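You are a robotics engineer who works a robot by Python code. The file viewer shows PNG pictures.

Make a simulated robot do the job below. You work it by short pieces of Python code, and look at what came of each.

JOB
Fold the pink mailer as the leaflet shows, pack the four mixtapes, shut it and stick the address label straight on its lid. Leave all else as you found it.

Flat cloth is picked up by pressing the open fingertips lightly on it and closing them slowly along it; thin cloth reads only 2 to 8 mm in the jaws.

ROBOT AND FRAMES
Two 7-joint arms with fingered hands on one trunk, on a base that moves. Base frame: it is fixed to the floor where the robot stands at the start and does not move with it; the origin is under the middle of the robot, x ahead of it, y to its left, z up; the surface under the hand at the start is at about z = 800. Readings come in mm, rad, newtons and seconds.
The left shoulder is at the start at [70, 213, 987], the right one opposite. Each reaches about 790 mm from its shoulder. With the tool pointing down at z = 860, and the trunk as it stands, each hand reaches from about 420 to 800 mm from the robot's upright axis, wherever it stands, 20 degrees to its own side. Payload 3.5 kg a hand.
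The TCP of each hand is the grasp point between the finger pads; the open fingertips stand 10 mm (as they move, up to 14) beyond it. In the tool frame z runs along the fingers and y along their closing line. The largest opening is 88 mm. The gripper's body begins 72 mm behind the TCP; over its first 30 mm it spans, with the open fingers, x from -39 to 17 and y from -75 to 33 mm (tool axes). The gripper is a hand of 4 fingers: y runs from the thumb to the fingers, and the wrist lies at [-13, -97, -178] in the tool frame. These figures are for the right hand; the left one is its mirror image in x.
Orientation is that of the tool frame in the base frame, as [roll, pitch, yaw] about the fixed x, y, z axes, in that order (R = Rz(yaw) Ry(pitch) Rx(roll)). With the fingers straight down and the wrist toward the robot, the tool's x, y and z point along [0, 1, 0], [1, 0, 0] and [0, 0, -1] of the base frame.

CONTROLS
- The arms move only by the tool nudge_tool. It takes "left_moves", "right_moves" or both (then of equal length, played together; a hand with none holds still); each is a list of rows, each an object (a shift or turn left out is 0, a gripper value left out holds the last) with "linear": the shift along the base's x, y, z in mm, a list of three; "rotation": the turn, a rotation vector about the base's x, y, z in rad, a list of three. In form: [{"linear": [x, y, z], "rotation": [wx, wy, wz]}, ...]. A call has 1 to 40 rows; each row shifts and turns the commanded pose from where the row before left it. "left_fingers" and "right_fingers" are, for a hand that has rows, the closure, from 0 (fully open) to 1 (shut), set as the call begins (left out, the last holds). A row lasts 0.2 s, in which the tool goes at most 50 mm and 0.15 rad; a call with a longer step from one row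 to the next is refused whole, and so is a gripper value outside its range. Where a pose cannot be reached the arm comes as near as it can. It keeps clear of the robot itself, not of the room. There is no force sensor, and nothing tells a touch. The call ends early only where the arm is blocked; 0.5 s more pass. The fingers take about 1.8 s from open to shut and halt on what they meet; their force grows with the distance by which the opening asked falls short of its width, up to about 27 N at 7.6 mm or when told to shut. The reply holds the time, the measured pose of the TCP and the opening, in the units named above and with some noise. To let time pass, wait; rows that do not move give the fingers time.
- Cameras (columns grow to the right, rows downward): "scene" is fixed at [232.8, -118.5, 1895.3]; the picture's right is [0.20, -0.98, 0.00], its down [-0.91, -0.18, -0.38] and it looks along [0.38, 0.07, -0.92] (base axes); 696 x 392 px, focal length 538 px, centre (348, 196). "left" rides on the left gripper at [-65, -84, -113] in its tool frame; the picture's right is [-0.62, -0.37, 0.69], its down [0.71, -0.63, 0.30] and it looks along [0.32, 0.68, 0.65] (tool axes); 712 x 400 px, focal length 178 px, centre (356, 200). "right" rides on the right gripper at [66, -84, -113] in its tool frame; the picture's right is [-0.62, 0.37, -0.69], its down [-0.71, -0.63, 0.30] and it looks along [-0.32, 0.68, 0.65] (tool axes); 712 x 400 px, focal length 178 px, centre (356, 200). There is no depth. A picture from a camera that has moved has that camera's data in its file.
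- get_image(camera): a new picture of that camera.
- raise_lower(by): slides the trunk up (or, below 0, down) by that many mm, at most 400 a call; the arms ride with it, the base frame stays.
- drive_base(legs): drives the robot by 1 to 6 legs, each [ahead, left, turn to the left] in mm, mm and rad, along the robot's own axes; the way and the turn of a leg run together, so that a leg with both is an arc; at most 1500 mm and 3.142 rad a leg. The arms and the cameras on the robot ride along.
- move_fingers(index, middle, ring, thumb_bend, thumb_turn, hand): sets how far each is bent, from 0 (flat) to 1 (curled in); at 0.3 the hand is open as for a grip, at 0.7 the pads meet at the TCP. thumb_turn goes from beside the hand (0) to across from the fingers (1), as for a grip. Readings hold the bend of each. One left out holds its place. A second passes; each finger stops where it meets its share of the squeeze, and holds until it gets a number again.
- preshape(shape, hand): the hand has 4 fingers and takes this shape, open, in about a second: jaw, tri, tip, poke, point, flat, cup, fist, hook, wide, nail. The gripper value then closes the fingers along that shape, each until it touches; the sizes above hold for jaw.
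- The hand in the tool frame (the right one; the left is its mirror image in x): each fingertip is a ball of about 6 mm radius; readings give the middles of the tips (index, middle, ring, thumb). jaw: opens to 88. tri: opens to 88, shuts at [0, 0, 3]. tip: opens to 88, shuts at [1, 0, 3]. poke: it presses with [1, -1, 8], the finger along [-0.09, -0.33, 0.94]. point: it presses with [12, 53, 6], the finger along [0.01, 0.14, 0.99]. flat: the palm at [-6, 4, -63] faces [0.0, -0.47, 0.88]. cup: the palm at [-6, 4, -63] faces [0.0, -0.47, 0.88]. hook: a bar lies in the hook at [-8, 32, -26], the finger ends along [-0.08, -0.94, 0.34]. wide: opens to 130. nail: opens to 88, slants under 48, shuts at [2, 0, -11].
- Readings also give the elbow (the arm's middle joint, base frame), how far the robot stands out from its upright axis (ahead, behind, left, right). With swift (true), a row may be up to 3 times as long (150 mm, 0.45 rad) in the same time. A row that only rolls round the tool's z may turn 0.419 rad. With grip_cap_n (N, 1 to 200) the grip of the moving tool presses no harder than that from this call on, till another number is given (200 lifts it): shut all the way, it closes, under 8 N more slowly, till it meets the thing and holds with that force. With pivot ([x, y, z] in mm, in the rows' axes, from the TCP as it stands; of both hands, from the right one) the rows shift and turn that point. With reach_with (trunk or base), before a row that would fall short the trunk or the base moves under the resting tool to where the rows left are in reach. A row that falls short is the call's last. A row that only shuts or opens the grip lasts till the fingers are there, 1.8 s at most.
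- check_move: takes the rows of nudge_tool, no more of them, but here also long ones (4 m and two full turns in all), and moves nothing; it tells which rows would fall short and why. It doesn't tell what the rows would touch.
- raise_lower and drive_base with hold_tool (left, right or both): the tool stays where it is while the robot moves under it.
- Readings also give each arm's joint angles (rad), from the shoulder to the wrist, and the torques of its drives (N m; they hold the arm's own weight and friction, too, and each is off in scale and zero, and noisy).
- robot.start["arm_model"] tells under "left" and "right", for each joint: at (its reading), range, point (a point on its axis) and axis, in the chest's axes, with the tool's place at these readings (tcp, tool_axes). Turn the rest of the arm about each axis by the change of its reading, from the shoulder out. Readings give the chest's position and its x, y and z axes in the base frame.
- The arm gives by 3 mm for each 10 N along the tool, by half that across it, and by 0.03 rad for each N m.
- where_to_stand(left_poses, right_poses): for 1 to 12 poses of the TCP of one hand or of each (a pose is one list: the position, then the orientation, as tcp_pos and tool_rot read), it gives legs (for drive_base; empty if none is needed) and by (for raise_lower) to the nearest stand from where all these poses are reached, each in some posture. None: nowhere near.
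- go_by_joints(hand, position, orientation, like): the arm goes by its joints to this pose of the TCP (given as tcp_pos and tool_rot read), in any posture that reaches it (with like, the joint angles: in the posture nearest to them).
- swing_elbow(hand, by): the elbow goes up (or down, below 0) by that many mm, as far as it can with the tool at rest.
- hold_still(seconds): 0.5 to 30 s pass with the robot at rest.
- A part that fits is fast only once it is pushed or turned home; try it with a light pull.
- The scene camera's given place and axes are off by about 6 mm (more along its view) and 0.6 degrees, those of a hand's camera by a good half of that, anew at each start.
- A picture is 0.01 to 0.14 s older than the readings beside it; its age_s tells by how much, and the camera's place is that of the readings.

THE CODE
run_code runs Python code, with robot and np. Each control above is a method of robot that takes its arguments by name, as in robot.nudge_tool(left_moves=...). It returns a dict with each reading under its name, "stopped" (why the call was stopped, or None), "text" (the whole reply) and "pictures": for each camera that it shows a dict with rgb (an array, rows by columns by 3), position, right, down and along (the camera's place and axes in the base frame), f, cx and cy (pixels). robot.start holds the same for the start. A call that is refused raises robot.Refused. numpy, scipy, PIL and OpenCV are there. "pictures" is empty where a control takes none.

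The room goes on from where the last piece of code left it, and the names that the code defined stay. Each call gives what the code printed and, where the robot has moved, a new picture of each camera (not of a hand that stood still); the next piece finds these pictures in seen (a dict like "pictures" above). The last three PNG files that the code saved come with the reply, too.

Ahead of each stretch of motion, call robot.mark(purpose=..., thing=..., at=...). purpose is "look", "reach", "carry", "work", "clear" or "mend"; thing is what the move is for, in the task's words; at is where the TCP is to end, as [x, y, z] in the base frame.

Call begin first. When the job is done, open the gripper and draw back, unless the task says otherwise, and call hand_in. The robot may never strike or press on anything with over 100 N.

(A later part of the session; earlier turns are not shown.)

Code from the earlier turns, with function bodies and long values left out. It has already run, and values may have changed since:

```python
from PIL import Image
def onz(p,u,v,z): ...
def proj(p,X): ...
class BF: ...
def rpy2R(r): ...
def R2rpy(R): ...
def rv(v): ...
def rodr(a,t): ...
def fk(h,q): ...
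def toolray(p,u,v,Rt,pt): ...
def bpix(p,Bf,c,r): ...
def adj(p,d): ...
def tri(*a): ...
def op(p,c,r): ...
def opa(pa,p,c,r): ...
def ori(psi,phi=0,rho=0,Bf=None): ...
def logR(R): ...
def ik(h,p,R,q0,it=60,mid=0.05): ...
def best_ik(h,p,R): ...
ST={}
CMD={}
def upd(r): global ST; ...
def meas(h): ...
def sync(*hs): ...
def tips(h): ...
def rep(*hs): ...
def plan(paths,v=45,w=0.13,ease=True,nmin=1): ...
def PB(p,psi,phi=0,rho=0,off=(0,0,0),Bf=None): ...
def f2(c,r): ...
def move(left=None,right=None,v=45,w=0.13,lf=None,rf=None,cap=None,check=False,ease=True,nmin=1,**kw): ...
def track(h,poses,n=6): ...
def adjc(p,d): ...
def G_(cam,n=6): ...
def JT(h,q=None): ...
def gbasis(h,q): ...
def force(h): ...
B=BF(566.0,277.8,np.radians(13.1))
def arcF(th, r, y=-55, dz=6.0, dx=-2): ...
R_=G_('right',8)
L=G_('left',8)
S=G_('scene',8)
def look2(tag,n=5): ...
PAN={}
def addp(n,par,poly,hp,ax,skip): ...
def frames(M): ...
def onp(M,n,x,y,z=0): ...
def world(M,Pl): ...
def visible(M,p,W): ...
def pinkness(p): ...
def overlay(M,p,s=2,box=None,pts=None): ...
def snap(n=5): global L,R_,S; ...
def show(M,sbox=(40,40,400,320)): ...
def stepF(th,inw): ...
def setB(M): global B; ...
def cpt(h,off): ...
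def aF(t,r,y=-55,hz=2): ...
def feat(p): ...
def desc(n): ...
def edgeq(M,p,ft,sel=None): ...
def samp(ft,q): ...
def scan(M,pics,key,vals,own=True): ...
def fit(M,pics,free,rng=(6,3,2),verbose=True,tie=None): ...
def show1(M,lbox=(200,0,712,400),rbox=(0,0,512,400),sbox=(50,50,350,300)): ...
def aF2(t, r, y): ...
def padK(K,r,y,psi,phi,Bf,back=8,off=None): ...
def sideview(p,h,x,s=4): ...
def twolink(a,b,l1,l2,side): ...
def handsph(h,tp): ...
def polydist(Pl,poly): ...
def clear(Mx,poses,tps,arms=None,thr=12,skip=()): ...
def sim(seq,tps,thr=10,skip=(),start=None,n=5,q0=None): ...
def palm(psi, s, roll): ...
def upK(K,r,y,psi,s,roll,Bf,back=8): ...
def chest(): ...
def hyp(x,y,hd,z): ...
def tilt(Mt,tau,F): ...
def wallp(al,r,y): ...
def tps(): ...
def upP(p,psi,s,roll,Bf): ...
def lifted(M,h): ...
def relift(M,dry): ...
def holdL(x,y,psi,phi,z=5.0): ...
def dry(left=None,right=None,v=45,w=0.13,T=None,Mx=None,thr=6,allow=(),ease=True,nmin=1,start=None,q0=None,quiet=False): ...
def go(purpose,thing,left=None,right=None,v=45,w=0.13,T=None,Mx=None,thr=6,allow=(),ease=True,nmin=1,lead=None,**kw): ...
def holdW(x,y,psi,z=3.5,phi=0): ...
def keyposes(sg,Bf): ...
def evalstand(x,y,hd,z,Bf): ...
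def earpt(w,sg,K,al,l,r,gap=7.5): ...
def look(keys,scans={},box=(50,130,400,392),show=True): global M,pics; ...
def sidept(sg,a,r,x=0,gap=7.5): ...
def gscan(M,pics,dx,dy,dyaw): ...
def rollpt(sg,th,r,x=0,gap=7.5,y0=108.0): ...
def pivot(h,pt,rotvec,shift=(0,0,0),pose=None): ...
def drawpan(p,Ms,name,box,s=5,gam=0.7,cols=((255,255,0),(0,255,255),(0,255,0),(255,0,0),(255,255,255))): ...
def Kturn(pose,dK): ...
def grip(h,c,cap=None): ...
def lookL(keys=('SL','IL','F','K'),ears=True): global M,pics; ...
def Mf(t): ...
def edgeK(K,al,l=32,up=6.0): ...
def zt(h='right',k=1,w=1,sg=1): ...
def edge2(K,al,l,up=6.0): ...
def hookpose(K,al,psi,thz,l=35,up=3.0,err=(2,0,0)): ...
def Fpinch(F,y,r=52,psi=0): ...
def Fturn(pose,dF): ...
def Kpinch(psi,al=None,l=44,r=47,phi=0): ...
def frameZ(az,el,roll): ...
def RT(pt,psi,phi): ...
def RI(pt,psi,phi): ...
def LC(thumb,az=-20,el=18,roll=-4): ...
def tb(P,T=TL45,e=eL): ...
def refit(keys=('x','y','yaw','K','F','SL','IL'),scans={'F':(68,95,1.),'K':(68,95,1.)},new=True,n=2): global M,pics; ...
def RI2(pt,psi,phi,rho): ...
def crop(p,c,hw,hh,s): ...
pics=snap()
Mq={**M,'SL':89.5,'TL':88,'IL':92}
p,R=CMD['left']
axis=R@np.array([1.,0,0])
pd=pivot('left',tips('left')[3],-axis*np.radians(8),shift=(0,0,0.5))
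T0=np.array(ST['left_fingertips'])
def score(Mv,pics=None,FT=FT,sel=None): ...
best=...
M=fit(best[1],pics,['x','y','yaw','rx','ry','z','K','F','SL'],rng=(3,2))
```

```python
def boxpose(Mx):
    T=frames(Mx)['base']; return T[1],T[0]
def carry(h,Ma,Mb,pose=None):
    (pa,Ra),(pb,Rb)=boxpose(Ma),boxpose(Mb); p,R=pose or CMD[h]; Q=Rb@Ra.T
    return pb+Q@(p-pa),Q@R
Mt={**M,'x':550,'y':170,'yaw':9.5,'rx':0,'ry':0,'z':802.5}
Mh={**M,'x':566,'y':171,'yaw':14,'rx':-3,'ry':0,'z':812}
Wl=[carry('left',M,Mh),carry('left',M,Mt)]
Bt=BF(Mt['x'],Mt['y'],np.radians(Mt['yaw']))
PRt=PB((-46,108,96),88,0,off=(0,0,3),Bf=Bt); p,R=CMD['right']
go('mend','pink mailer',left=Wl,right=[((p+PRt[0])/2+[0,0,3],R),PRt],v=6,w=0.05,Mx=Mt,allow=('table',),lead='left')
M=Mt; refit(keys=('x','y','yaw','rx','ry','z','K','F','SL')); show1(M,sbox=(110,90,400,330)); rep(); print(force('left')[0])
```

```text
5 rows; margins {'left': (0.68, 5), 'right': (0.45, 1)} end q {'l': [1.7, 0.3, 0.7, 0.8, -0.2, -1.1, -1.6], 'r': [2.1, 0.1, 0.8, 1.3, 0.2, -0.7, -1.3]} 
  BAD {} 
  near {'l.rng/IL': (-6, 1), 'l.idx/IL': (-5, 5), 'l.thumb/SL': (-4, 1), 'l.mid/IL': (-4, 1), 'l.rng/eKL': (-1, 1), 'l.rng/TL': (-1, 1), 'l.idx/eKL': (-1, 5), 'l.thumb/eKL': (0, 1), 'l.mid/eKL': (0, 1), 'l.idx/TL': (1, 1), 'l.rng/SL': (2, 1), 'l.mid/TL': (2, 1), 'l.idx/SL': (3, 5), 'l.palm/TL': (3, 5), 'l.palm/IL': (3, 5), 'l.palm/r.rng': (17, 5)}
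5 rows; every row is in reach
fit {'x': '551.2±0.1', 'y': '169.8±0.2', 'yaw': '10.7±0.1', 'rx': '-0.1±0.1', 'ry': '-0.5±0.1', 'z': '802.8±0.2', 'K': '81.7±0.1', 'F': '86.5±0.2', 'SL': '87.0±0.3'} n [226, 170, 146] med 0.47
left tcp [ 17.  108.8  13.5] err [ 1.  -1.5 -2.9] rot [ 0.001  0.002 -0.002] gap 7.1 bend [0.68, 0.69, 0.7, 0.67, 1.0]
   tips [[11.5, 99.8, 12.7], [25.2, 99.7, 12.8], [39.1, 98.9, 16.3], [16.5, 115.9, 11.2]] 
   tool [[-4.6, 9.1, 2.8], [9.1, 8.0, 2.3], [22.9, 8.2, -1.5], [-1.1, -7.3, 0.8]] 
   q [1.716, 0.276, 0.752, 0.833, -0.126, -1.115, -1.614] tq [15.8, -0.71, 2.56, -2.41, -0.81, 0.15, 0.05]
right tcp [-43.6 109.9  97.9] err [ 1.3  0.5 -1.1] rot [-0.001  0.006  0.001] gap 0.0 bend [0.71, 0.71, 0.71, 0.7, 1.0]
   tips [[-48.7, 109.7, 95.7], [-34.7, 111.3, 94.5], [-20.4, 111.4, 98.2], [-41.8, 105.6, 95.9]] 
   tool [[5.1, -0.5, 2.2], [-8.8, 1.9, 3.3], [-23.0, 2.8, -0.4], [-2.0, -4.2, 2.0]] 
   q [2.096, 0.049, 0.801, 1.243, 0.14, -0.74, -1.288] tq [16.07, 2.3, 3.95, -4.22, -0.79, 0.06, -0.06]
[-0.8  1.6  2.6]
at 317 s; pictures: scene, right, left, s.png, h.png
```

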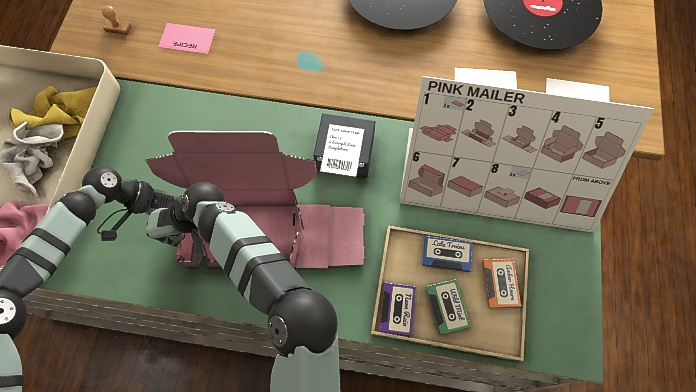

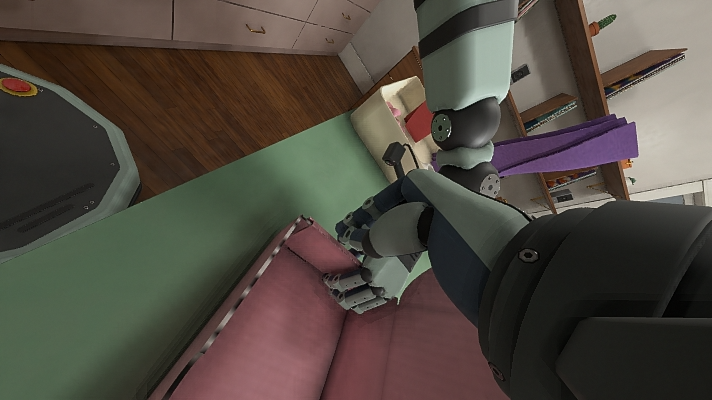

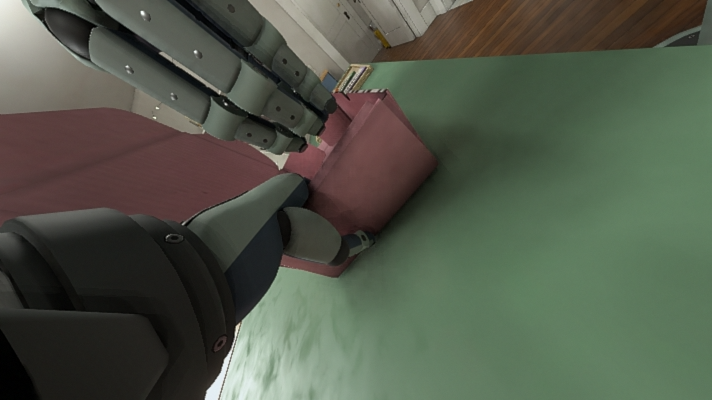

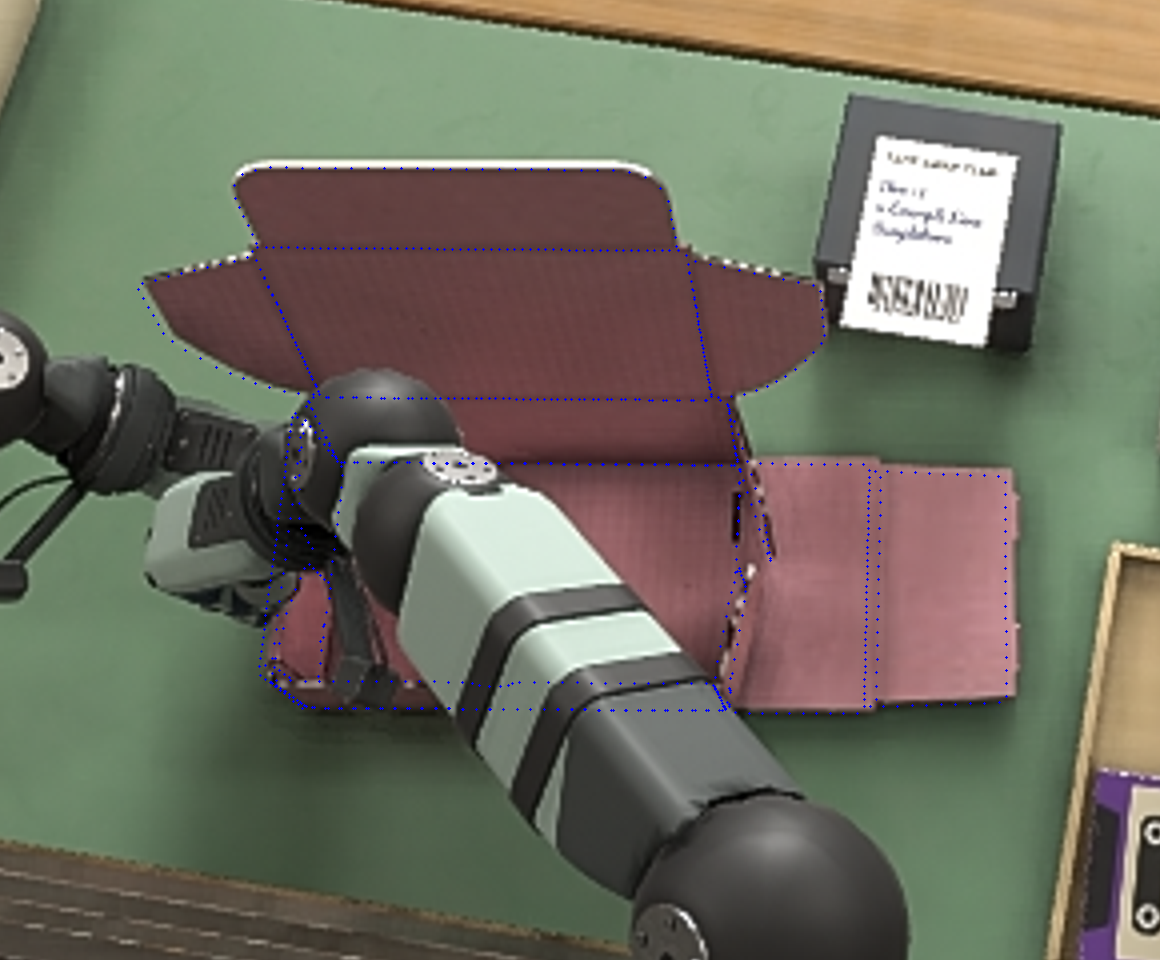

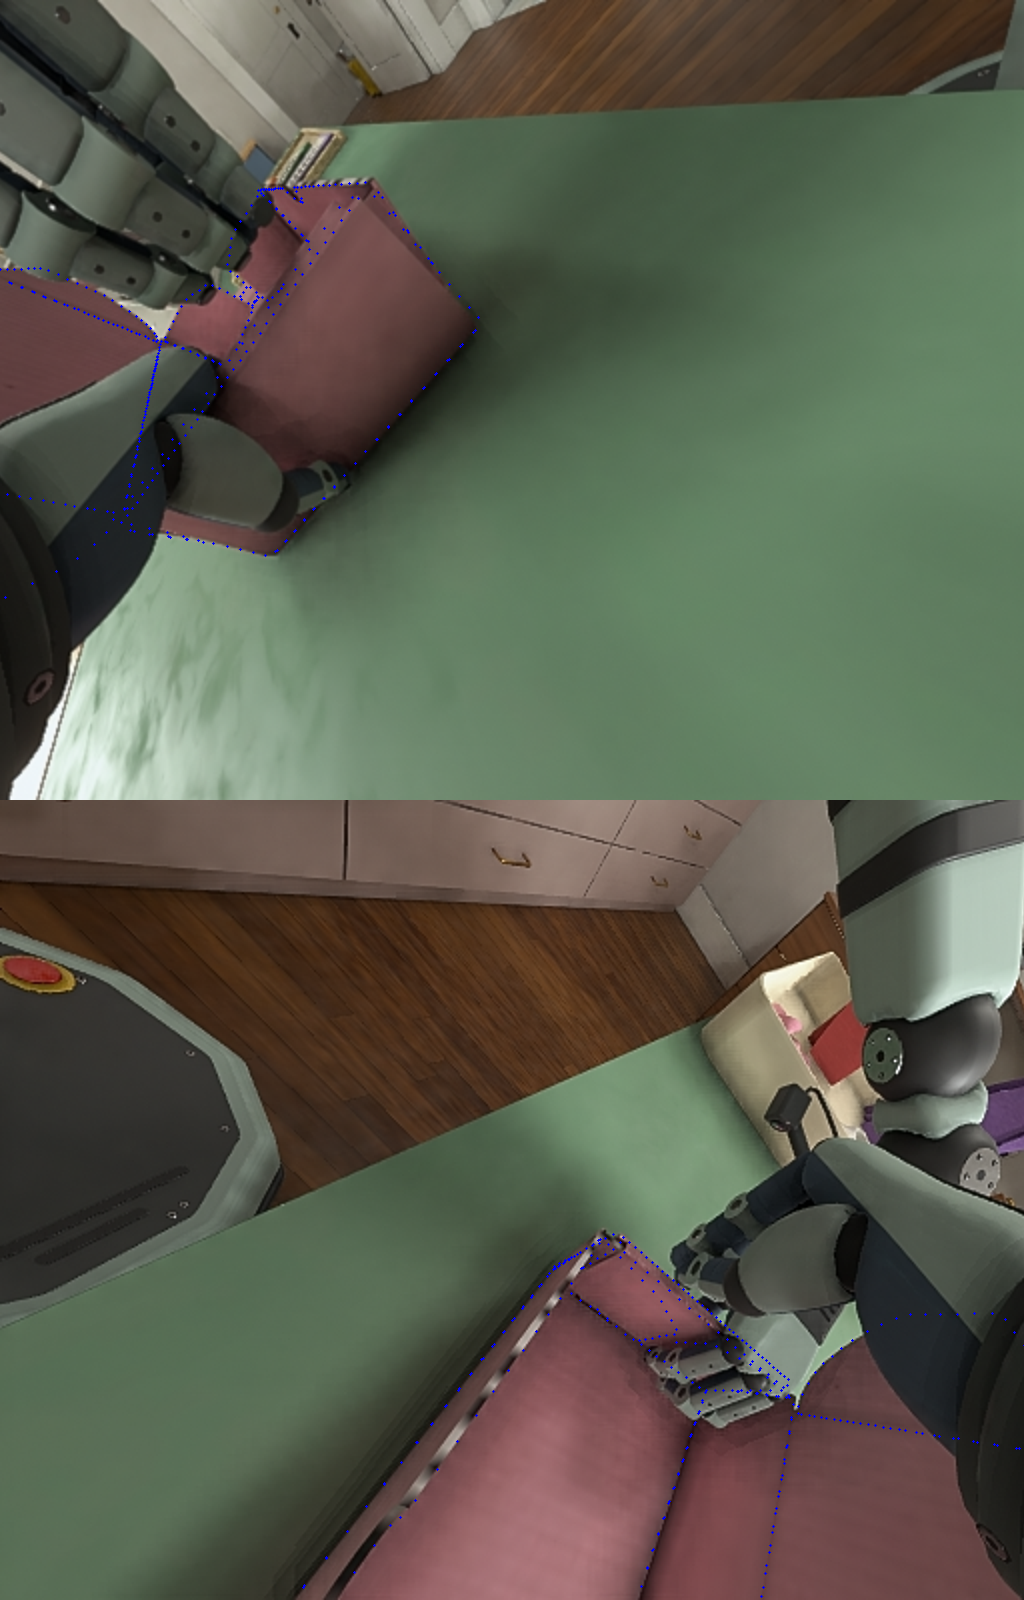

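```python
A4=pics; M.update(rx=0,ry=0,z=802)
eR=np.array([1.3,0.5,-1.1]); ims=[crop(L,B.w((-58,107,72)),30,30,9)]
for z,v in ((79,8),(74,3),(69,3),(65,3)):
    P=PB(np.array([-44,107.3,z])-eR,88,0,off=(0,0,3))
    go('work','top of the left inner wall',right=[P],v=v,Mx={**M,'SL':89.5},cap=200)
    f=force('right')[0]; print('F',f,'tips',B.l(tips('right')).round(1).tolist(),ST['right_finger_gap'],'Lgap',ST['left_finger_gap'])
    pics=snap(); ims.append(crop(L,B.w((-58,107,72)),30,30,9))
    if f[2]>22: break
Image.fromarray(np.hstack(ims)).save('z.png')
```

```text
3 rows; margins {'right': (0.46, 1)} end q {'r': [2.1, 0.1, 0.8, 1.3, 0.2, -0.7, -1.3]} 
  BAD {} 
  near {'r.mid/TL': (-1, 3), 'r.thumb/TL': (0, 3), 'r.idx/TL': (0, 3), 'r.thumb/IL': (0, 3), 'r.mid/SL': (1, 3), 'r.mid/IL': (1, 3), 'r.idx/IL': (1, 3), 'r.idx/SL': (3, 3), 'r.rng/TL': (3, 3), 'l.palm/r.rng': (15, 3)}
3 rows; every row is in reach
F [2.2 2.8 3.4] tips [[-45.8, 105.8, 81.4], [-32.9, 108.4, 80.5], [-17.8, 106.8, 83.4], [-39.8, 107.5, 83.8]] 0.0 Lgap 6.7
2 rows; margins {'right': (0.46, 2)} end q {'r': [2.1, 0.1, 0.8, 1.3, 0.1, -0.7, -1.3]} 
  BAD {} 
  near {'r.mid/TL': (-6, 2), 'r.idx/TL': (-6, 2), 'r.idx/IL': (-4, 2), 'r.thumb/TL': (-4, 2), 'r.rng/TL': (-4, 2), 'r.mid/SL': (-3, 2), 'r.mid/IL': (-3, 2), 'r.thumb/IL': (-2, 2), 'r.rng/IL': (-2, 2), 'r.thumb/SL': (-1, 2), 'r.idx/SL': (0, 2), 'r.mid/eFL': (0, 2), 'r.rng/SL': (0, 2), 'r.idx/eFL': (1, 2), 'r.thumb/eFL': (2, 2), 'l.palm/r.rng': (15, 1)}
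2 rows; every row is in reach
F [-1.9  3.2 11.1] tips [[-48.3, 107.6, 81.3], [-33.8, 109.5, 81.4], [-20.6, 106.7, 84.2], [-41.9, 108.3, 83.0]] 0.0 Lgap 6.7
2 rows; margins {'right': (0.46, 1)} end q {'r': [2.0, 0.1, 0.8, 1.2, 0.2, -0.7, -1.4]} 
  BAD {} 
  near {'r.thumb/TL': (-7, 1), 'r.idx/TL': (-7, 1), 'r.mid/TL': (-7, 1), 'r.rng/TL': (-7, 2), 'r.idx/IL': (-6, 1), 'r.thumb/IL': (-6, 2), 'r.rng/IL': (-6, 2), 'r.mid/SL': (-5, 2), 'r.mid/IL': (-4, 1), 'r.idx/eFL': (-4, 2), 'r.mid/eFL': (-4, 2), 'r.thumb/eFL': (-4, 2), 'r.idx/SL': (-3, 2), 'r.thumb/SL': (-2, 1), 'r.rng/SL': (-1, 2), 'r.rng/eFL': (2, 2), 'l.palm/r.rng': (15, 1)}
2 rows; every row is in reach
F [-2.8  1.9 18.5] tips [[-48.2, 107.8, 80.7], [-33.7, 109.7, 80.9], [-20.6, 106.9, 83.9], [-41.3, 106.3, 82.4]] 0.0 Lgap 6.6
2 rows; margins {'right': (0.46, 2)} end q {'r': [2.0, 0.1, 0.8, 1.2, 0.2, -0.7, -1.4]} 
  BAD {} 
  near {'r.thumb/IL': (-8, 1), 'r.mid/SL': (-7, 1), 'r.idx/TL': (-7, 1), 'r.mid/TL': (-7, 1), 'r.rng/IL': (-7, 1), 'r.rng/TL': (-7, 2), 'r.mid/eFL': (-6, 1), 'r.idx/IL': (-6, 1), 'r.idx/eFL': (-5, 1), 'r.thumb/eFL': (-5, 2), 'r.idx/SL': (-5, 2), 'r.thumb/TL': (-4, 1), 'r.mid/IL': (-4, 1), 'r.rng/SL': (-4, 2), 'r.rng/eFL': (-1, 2), 'r.thumb/SL': (0, 1), 'l.palm/r.rng': (15, 1)}
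2 rows; every row is in reach
F [-1.5  1.7 25. ] tips [[-46.3, 106.7, 80.7], [-33.7, 109.8, 80.9], [-19.6, 107.0, 83.3], [-40.3, 106.3, 81.7]] 0.0 Lgap 6.6
at 323 s; pictures: scene, right
```

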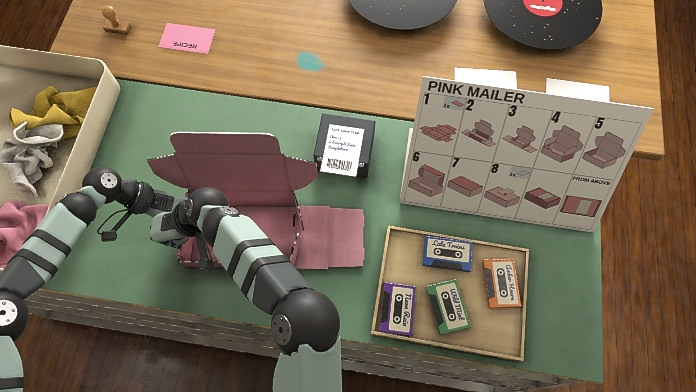

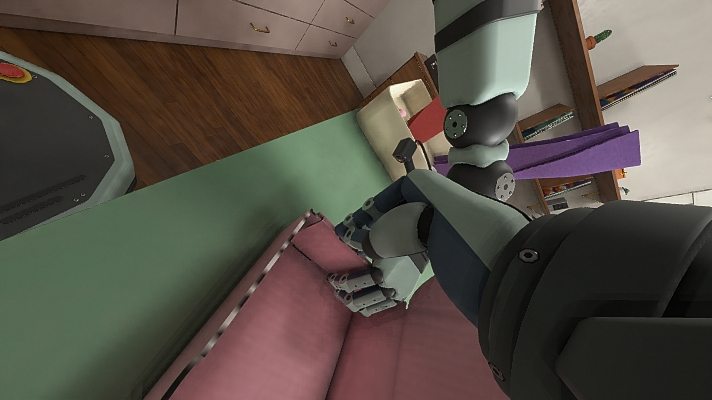

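```python
print(len(ims),[i.shape for i in ims])
Image.fromarray(np.hstack([ims[0],ims[2],ims[-1]])).save('z2.png')
Image.fromarray(np.hstack([crop(A4[2],B.w((-35,107,38)),60,60,7),crop(R_,B.w((-35,107,38)),60,60,7)])).save('z3.png')
```

```text
5 [(540, 540, 3), (540, 540, 3), (540, 540, 3), (540, 540, 3), (540, 540, 3)]
at 323 s; pictures: z2.png, z3.png
```

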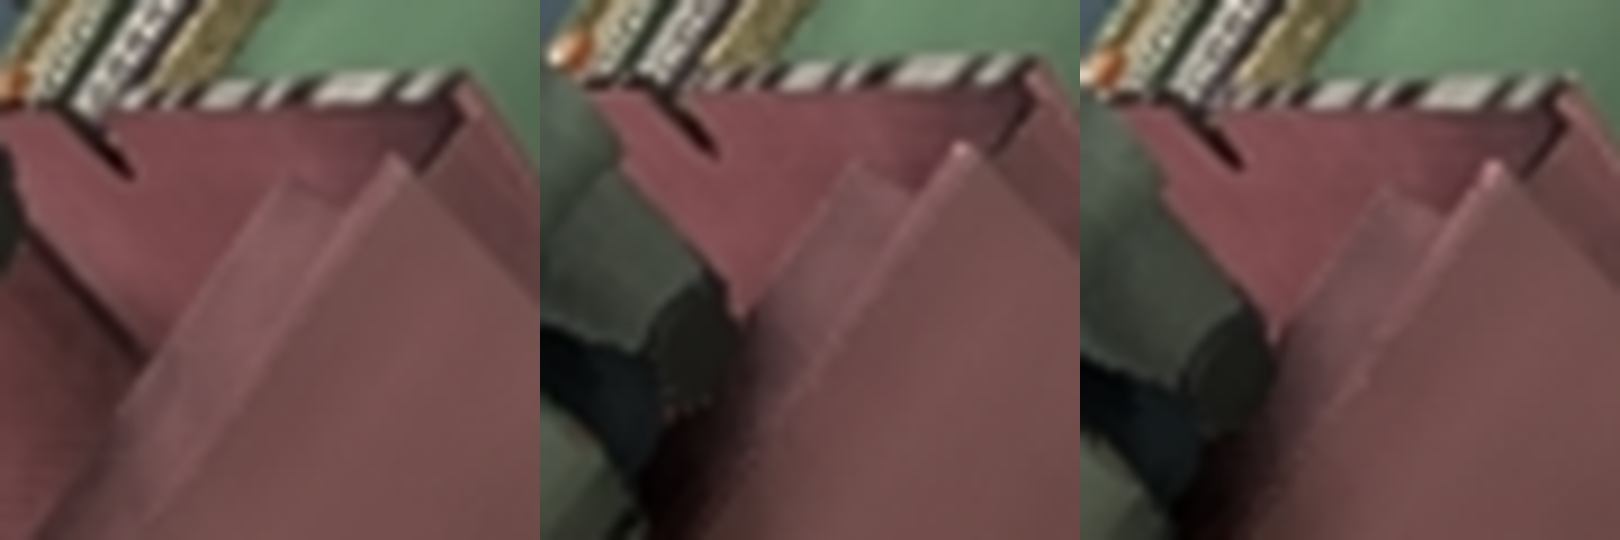

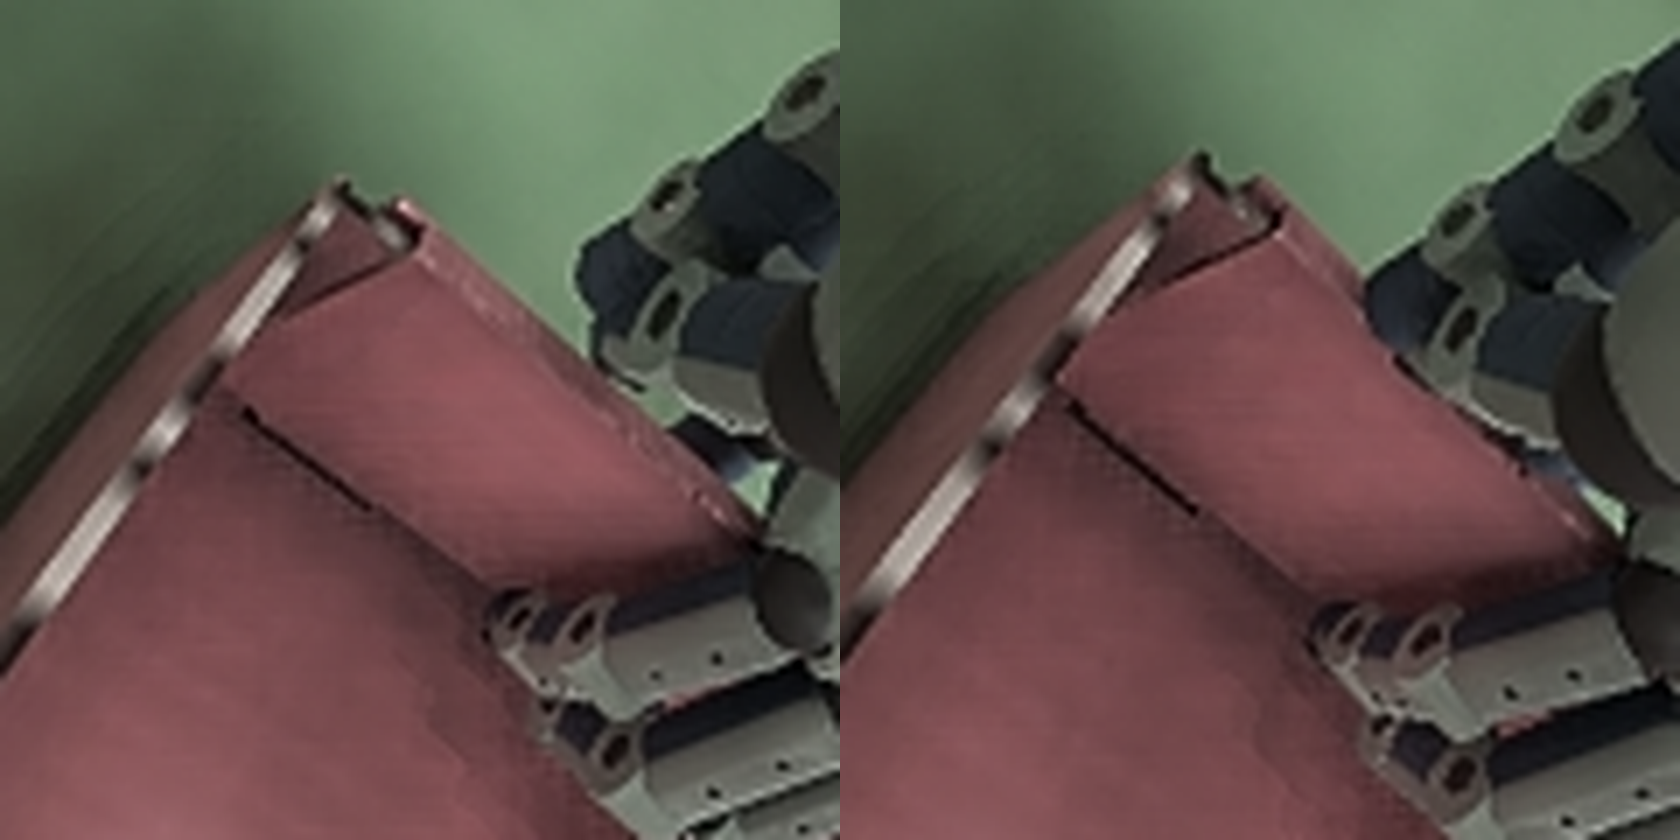

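```python
robot.mark(purpose='work',thing='left inner wall and its tabs',at=[round(float(a),1) for a in CMD['left'][0]])
A5=pics
grip('left',1.0,5); upd(robot.hold_still(seconds=0.5))
print(force('right')[0],B.l(tips('right')).round(1).tolist(),'Lgap',ST['left_finger_gap'],force('left')[0])
pics=snap(); A6=pics
Image.fromarray(np.vstack([np.hstack([crop(A5[1],B.w((-58,107,72)),28,28,15),crop(L,B.w((-58,107,72)),28,28,15)]),np.hstack([crop(A5[2],B.w((-35,107,38)),60,60,7),crop(R_,B.w((-35,107,38)),60,60,7)])])).save('z3.png')
```

```text
[-1.7  1.3 25.1] [[-46.3, 106.3, 80.7], [-33.7, 109.4, 80.9], [-19.6, 106.5, 83.3], [-40.3, 105.9, 81.7]] Lgap 8.2 [ 2.2 -1.3  0.6]
at 324 s; pictures: scene, z3.png
```

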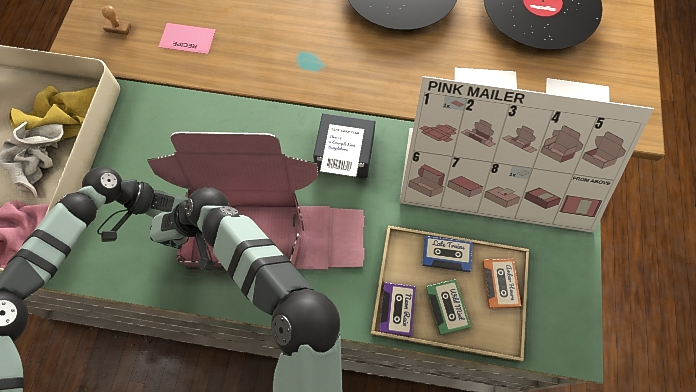

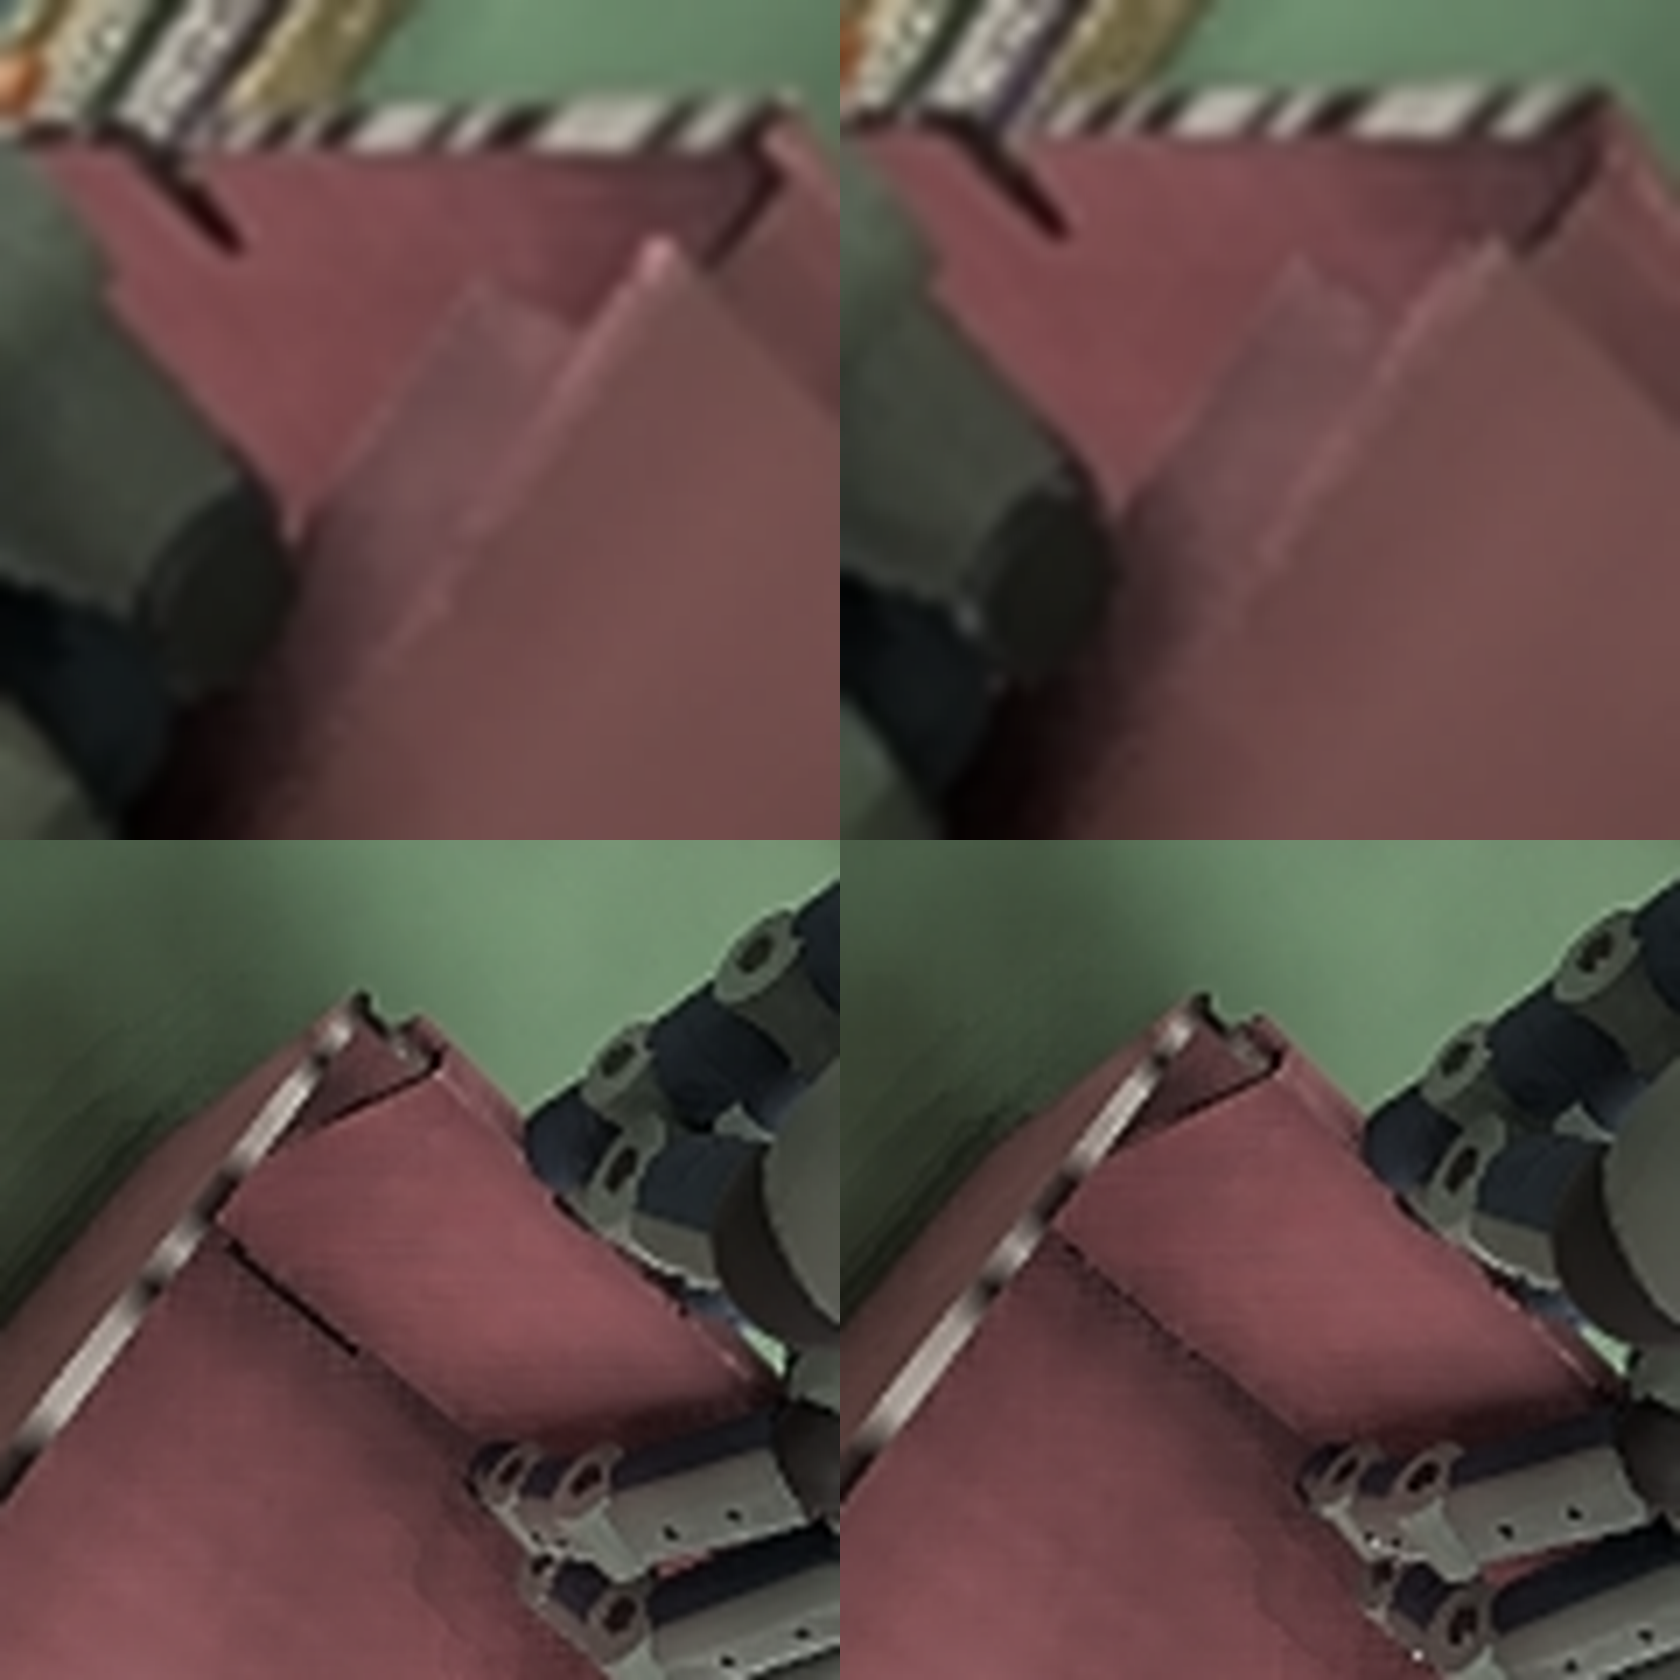

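```python
def strip(Mx,sg=-1):
    T=frames(Mx); s='L' if sg<0 else 'R'; y=-sg
    f=lambda n,p:T[n][1]+T[n][0]@np.array(p,float)
    return {'P1':f('S'+s,(-69.5,y*180.5,-1)),'P3':f('T'+s,(-65.7,y*180.5,-1)),'P2':f('T'+s,(-65.7,y*186.7,-1)),'P4':f('I'+s,(-65.7,y*186.7,-1)),'P5':f('I'+s,(-63,y*254.5,-2)),'tab1':f('I'+s,(-48,y*257,-1))}
print(PAN['TL']['hp'],PAN['IL']['hp'],PAN['SL']['hp'],PAN['eKL']['hp'],np.round(PAN['eKL']['poly'],1).tolist(),np.round(PAN['IL']['poly'],1).tolist())
for TL in (60,70,80,90,100):
    s=strip({**M,'SL':89.5,'TL':TL,'IL':181-TL})
    for p,z in ((A5[1],15),(A5[2],7)):
        u={k:proj(p,np.array([v]))[0]*z for k,v in s.items()}
        print(TL,'P3-P1',(u['P3']-u['P1']).round(0),'P2-P3',(u['P2']-u['P3']).round(0),'P4-P3',(u['P4']-u['P3']).round(0),end=' | ')
    print(B.l(s['tab1']).round(1),B.l(s['P2']).round(1))
```

```text
[  0.  180.5   0. ] [  0.  186.7   0. ] [  0.  110.3   0. ] [  0.  108.8   0. ] [[71.0, 108.8], [71.0, 171.0], [74.0, 173.8], [118.5, 173.8], [132.0, 148.0], [134.8, 108.8]] [[-65.7, 186.7], [-63.0, 254.5], [63.0, 254.5], [65.7, 186.7]]
60 P3-P1 [-83.  72.] P2-P3 [-103.  -60.] P4-P3 [-99. -44.] | 60 P3-P1 [24. 22.] P2-P3 [-5. 26.] P4-P3 [-16.  37.] | [-48.  105.2   5. ] [-65.7 106.1  76.2]
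70 P3-P1 [-86.  70.] P2-P3 [-89. -42.] P4-P3 [-83. -25.] | 70 P3-P1 [24. 23.] P2-P3 [-12.  31.] P4-P3 [-22.  41.] | [-48.  104.7   4.1] [-65.7 105.5  75.3]
80 P3-P1 [-88.  69.] P2-P3 [-72. -23.] P4-P3 [-65.  -5.] | 80 P3-P1 [23. 24.] P2-P3 [-19.  35.] P4-P3 [-28.  44.] | [-48.  104.4   3. ] [-65.7 105.   74.3]
90 P3-P1 [-90.  69.] P2-P3 [-54.  -4.] P4-P3 [-45.  14.] | 90 P3-P1 [23. 25.] P2-P3 [-24.  37.] P4-P3 [-34.  46.] | [-48.  104.3   1.9] [-65.7 104.7  73.3]
100 P3-P1 [-91.  69.] P2-P3 [-35.  16.] P4-P3 [-25.  32.] | 100 P3-P1 [22. 26.] P2-P3 [-29.  39.] P4-P3 [-38.  46.] | [-48.  104.4   0.9] [-65.7 104.6  72.2]
at 324 s; pictures: none, as the robot has not moved
```

```python
import inspect
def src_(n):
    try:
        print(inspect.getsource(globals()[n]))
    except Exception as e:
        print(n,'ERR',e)
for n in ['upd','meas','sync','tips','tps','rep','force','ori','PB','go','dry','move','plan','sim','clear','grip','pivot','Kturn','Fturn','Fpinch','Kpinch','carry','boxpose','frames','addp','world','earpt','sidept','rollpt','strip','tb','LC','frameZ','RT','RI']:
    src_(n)
```

```text
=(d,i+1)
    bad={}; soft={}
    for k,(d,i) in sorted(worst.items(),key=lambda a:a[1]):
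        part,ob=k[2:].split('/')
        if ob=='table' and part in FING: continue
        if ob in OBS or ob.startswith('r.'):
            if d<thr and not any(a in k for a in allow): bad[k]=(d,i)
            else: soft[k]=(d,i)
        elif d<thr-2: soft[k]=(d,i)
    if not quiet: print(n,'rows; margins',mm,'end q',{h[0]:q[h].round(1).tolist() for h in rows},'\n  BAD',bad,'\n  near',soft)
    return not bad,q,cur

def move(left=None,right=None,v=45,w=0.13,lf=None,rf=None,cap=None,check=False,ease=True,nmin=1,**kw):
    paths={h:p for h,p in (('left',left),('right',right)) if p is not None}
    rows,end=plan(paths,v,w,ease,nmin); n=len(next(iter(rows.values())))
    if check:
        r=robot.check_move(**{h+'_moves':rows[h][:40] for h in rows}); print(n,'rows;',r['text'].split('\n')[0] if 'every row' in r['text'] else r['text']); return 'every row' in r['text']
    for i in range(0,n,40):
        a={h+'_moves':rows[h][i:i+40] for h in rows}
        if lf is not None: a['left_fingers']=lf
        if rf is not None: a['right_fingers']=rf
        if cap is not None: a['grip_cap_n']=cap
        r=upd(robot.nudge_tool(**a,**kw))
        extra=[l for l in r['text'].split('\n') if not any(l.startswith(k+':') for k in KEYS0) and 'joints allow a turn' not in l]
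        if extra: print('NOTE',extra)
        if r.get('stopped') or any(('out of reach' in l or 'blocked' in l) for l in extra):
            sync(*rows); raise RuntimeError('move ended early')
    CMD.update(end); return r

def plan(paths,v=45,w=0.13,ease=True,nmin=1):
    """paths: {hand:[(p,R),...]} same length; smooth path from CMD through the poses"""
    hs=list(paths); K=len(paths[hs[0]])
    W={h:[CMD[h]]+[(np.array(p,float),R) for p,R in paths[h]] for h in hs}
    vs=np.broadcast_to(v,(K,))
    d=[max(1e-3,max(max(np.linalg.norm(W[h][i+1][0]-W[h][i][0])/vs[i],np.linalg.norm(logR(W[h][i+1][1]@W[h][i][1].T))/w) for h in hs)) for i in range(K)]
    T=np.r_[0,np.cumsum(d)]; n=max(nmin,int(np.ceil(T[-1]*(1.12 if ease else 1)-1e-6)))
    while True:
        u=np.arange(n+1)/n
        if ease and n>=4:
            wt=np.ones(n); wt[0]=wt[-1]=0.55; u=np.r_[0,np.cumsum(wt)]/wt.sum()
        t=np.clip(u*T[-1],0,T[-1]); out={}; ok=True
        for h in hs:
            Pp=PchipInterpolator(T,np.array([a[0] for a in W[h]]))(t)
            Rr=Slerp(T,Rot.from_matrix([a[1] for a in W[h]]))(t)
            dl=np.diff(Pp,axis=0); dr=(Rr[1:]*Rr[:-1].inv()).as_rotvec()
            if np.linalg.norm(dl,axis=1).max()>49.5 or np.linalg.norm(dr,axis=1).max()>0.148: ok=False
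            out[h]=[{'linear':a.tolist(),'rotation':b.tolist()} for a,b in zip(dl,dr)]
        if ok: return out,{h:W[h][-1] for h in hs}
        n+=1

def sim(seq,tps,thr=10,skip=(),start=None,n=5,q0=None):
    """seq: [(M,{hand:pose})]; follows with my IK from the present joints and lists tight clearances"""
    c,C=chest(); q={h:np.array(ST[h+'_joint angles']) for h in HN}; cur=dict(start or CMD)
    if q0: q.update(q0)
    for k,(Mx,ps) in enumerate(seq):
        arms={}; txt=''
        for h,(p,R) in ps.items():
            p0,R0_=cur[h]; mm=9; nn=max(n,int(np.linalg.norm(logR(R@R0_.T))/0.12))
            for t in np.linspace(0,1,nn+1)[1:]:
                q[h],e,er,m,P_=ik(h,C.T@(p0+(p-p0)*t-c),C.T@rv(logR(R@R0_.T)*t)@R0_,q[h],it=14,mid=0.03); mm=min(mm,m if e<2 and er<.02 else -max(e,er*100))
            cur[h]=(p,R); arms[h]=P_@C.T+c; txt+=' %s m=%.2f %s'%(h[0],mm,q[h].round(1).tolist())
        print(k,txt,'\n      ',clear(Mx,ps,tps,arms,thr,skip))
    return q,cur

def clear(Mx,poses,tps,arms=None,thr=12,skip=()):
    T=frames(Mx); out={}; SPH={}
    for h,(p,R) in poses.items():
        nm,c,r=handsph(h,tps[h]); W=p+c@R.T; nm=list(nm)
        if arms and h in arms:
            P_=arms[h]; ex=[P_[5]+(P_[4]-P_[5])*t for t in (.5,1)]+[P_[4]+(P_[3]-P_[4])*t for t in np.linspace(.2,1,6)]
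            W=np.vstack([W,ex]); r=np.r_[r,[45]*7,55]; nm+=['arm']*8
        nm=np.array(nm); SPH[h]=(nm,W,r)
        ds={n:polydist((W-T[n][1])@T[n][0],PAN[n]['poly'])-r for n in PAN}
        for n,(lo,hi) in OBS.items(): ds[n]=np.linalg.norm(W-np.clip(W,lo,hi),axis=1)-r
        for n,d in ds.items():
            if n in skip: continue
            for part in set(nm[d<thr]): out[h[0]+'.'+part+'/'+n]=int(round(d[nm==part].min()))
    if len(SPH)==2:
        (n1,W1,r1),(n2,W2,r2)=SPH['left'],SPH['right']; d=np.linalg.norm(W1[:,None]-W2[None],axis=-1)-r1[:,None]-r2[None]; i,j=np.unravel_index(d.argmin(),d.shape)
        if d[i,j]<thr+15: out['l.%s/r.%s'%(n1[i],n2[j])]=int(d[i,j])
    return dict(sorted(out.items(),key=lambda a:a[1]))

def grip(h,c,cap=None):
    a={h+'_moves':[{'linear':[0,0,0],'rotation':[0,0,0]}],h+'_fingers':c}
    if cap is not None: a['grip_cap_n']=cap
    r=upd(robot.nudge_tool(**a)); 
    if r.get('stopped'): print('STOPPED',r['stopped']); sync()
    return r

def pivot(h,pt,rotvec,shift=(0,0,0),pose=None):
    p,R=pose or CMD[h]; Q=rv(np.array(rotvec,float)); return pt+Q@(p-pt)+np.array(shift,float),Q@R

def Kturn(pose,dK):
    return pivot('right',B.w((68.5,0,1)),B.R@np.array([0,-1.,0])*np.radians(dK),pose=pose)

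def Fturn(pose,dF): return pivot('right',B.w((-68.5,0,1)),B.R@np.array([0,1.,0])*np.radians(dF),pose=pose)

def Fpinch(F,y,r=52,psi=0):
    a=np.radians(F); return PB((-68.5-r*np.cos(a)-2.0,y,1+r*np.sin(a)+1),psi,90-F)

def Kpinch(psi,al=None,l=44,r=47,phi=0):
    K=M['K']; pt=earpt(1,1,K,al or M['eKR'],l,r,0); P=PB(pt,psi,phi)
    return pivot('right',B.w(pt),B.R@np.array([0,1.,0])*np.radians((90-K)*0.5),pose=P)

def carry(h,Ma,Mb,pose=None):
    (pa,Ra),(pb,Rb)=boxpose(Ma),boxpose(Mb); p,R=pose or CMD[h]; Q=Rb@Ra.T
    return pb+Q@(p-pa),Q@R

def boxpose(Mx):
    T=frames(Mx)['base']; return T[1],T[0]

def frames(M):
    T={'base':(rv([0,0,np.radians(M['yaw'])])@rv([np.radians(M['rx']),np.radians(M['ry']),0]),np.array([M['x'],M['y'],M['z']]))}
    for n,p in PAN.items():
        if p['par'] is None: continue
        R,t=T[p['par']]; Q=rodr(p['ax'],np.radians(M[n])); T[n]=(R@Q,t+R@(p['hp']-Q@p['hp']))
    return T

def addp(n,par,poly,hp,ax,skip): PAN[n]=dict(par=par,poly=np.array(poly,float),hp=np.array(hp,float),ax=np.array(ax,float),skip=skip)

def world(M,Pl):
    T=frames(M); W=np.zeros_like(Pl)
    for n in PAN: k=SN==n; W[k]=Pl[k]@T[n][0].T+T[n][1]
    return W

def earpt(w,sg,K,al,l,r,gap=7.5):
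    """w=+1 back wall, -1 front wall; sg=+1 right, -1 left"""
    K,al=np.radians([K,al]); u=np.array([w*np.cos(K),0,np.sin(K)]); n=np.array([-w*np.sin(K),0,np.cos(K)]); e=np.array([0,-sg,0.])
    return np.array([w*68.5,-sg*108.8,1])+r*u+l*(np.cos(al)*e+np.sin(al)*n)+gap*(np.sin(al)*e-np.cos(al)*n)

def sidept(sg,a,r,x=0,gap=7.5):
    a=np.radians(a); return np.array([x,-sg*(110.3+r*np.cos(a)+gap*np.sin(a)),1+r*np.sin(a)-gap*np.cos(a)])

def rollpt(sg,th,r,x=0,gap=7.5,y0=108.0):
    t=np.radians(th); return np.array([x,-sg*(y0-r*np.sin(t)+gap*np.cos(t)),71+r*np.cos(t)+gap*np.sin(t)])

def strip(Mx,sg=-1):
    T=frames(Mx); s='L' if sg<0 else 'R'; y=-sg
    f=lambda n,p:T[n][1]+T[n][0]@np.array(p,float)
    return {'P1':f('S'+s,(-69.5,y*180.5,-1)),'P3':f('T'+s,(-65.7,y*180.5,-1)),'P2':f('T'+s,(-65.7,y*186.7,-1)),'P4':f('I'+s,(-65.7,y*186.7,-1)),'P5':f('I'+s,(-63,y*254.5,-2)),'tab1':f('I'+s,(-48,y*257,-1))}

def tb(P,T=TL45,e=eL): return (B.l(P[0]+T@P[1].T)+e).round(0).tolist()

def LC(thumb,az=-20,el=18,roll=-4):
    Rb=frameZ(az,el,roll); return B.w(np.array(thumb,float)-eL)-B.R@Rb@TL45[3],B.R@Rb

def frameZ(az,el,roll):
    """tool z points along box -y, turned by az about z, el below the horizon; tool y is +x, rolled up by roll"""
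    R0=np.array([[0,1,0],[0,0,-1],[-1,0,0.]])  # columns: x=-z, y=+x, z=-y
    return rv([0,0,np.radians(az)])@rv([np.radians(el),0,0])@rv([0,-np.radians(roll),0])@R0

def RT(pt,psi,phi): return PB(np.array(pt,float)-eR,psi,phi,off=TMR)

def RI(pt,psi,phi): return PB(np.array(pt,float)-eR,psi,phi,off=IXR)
at 324 s; pictures: none, as the robot has not moved
```

```python
snap()
Image.fromarray(S['rgb']).resize((1392,784),Image.LANCZOS).save('s.png')
Image.fromarray(L['rgb']).resize((1424,800),Image.LANCZOS).save('l.png')
Image.fromarray(R_['rgb']).resize((1424,800),Image.LANCZOS).save('r.png')
```

```text
at 324 s; pictures: s.png, l.png, r.png
```

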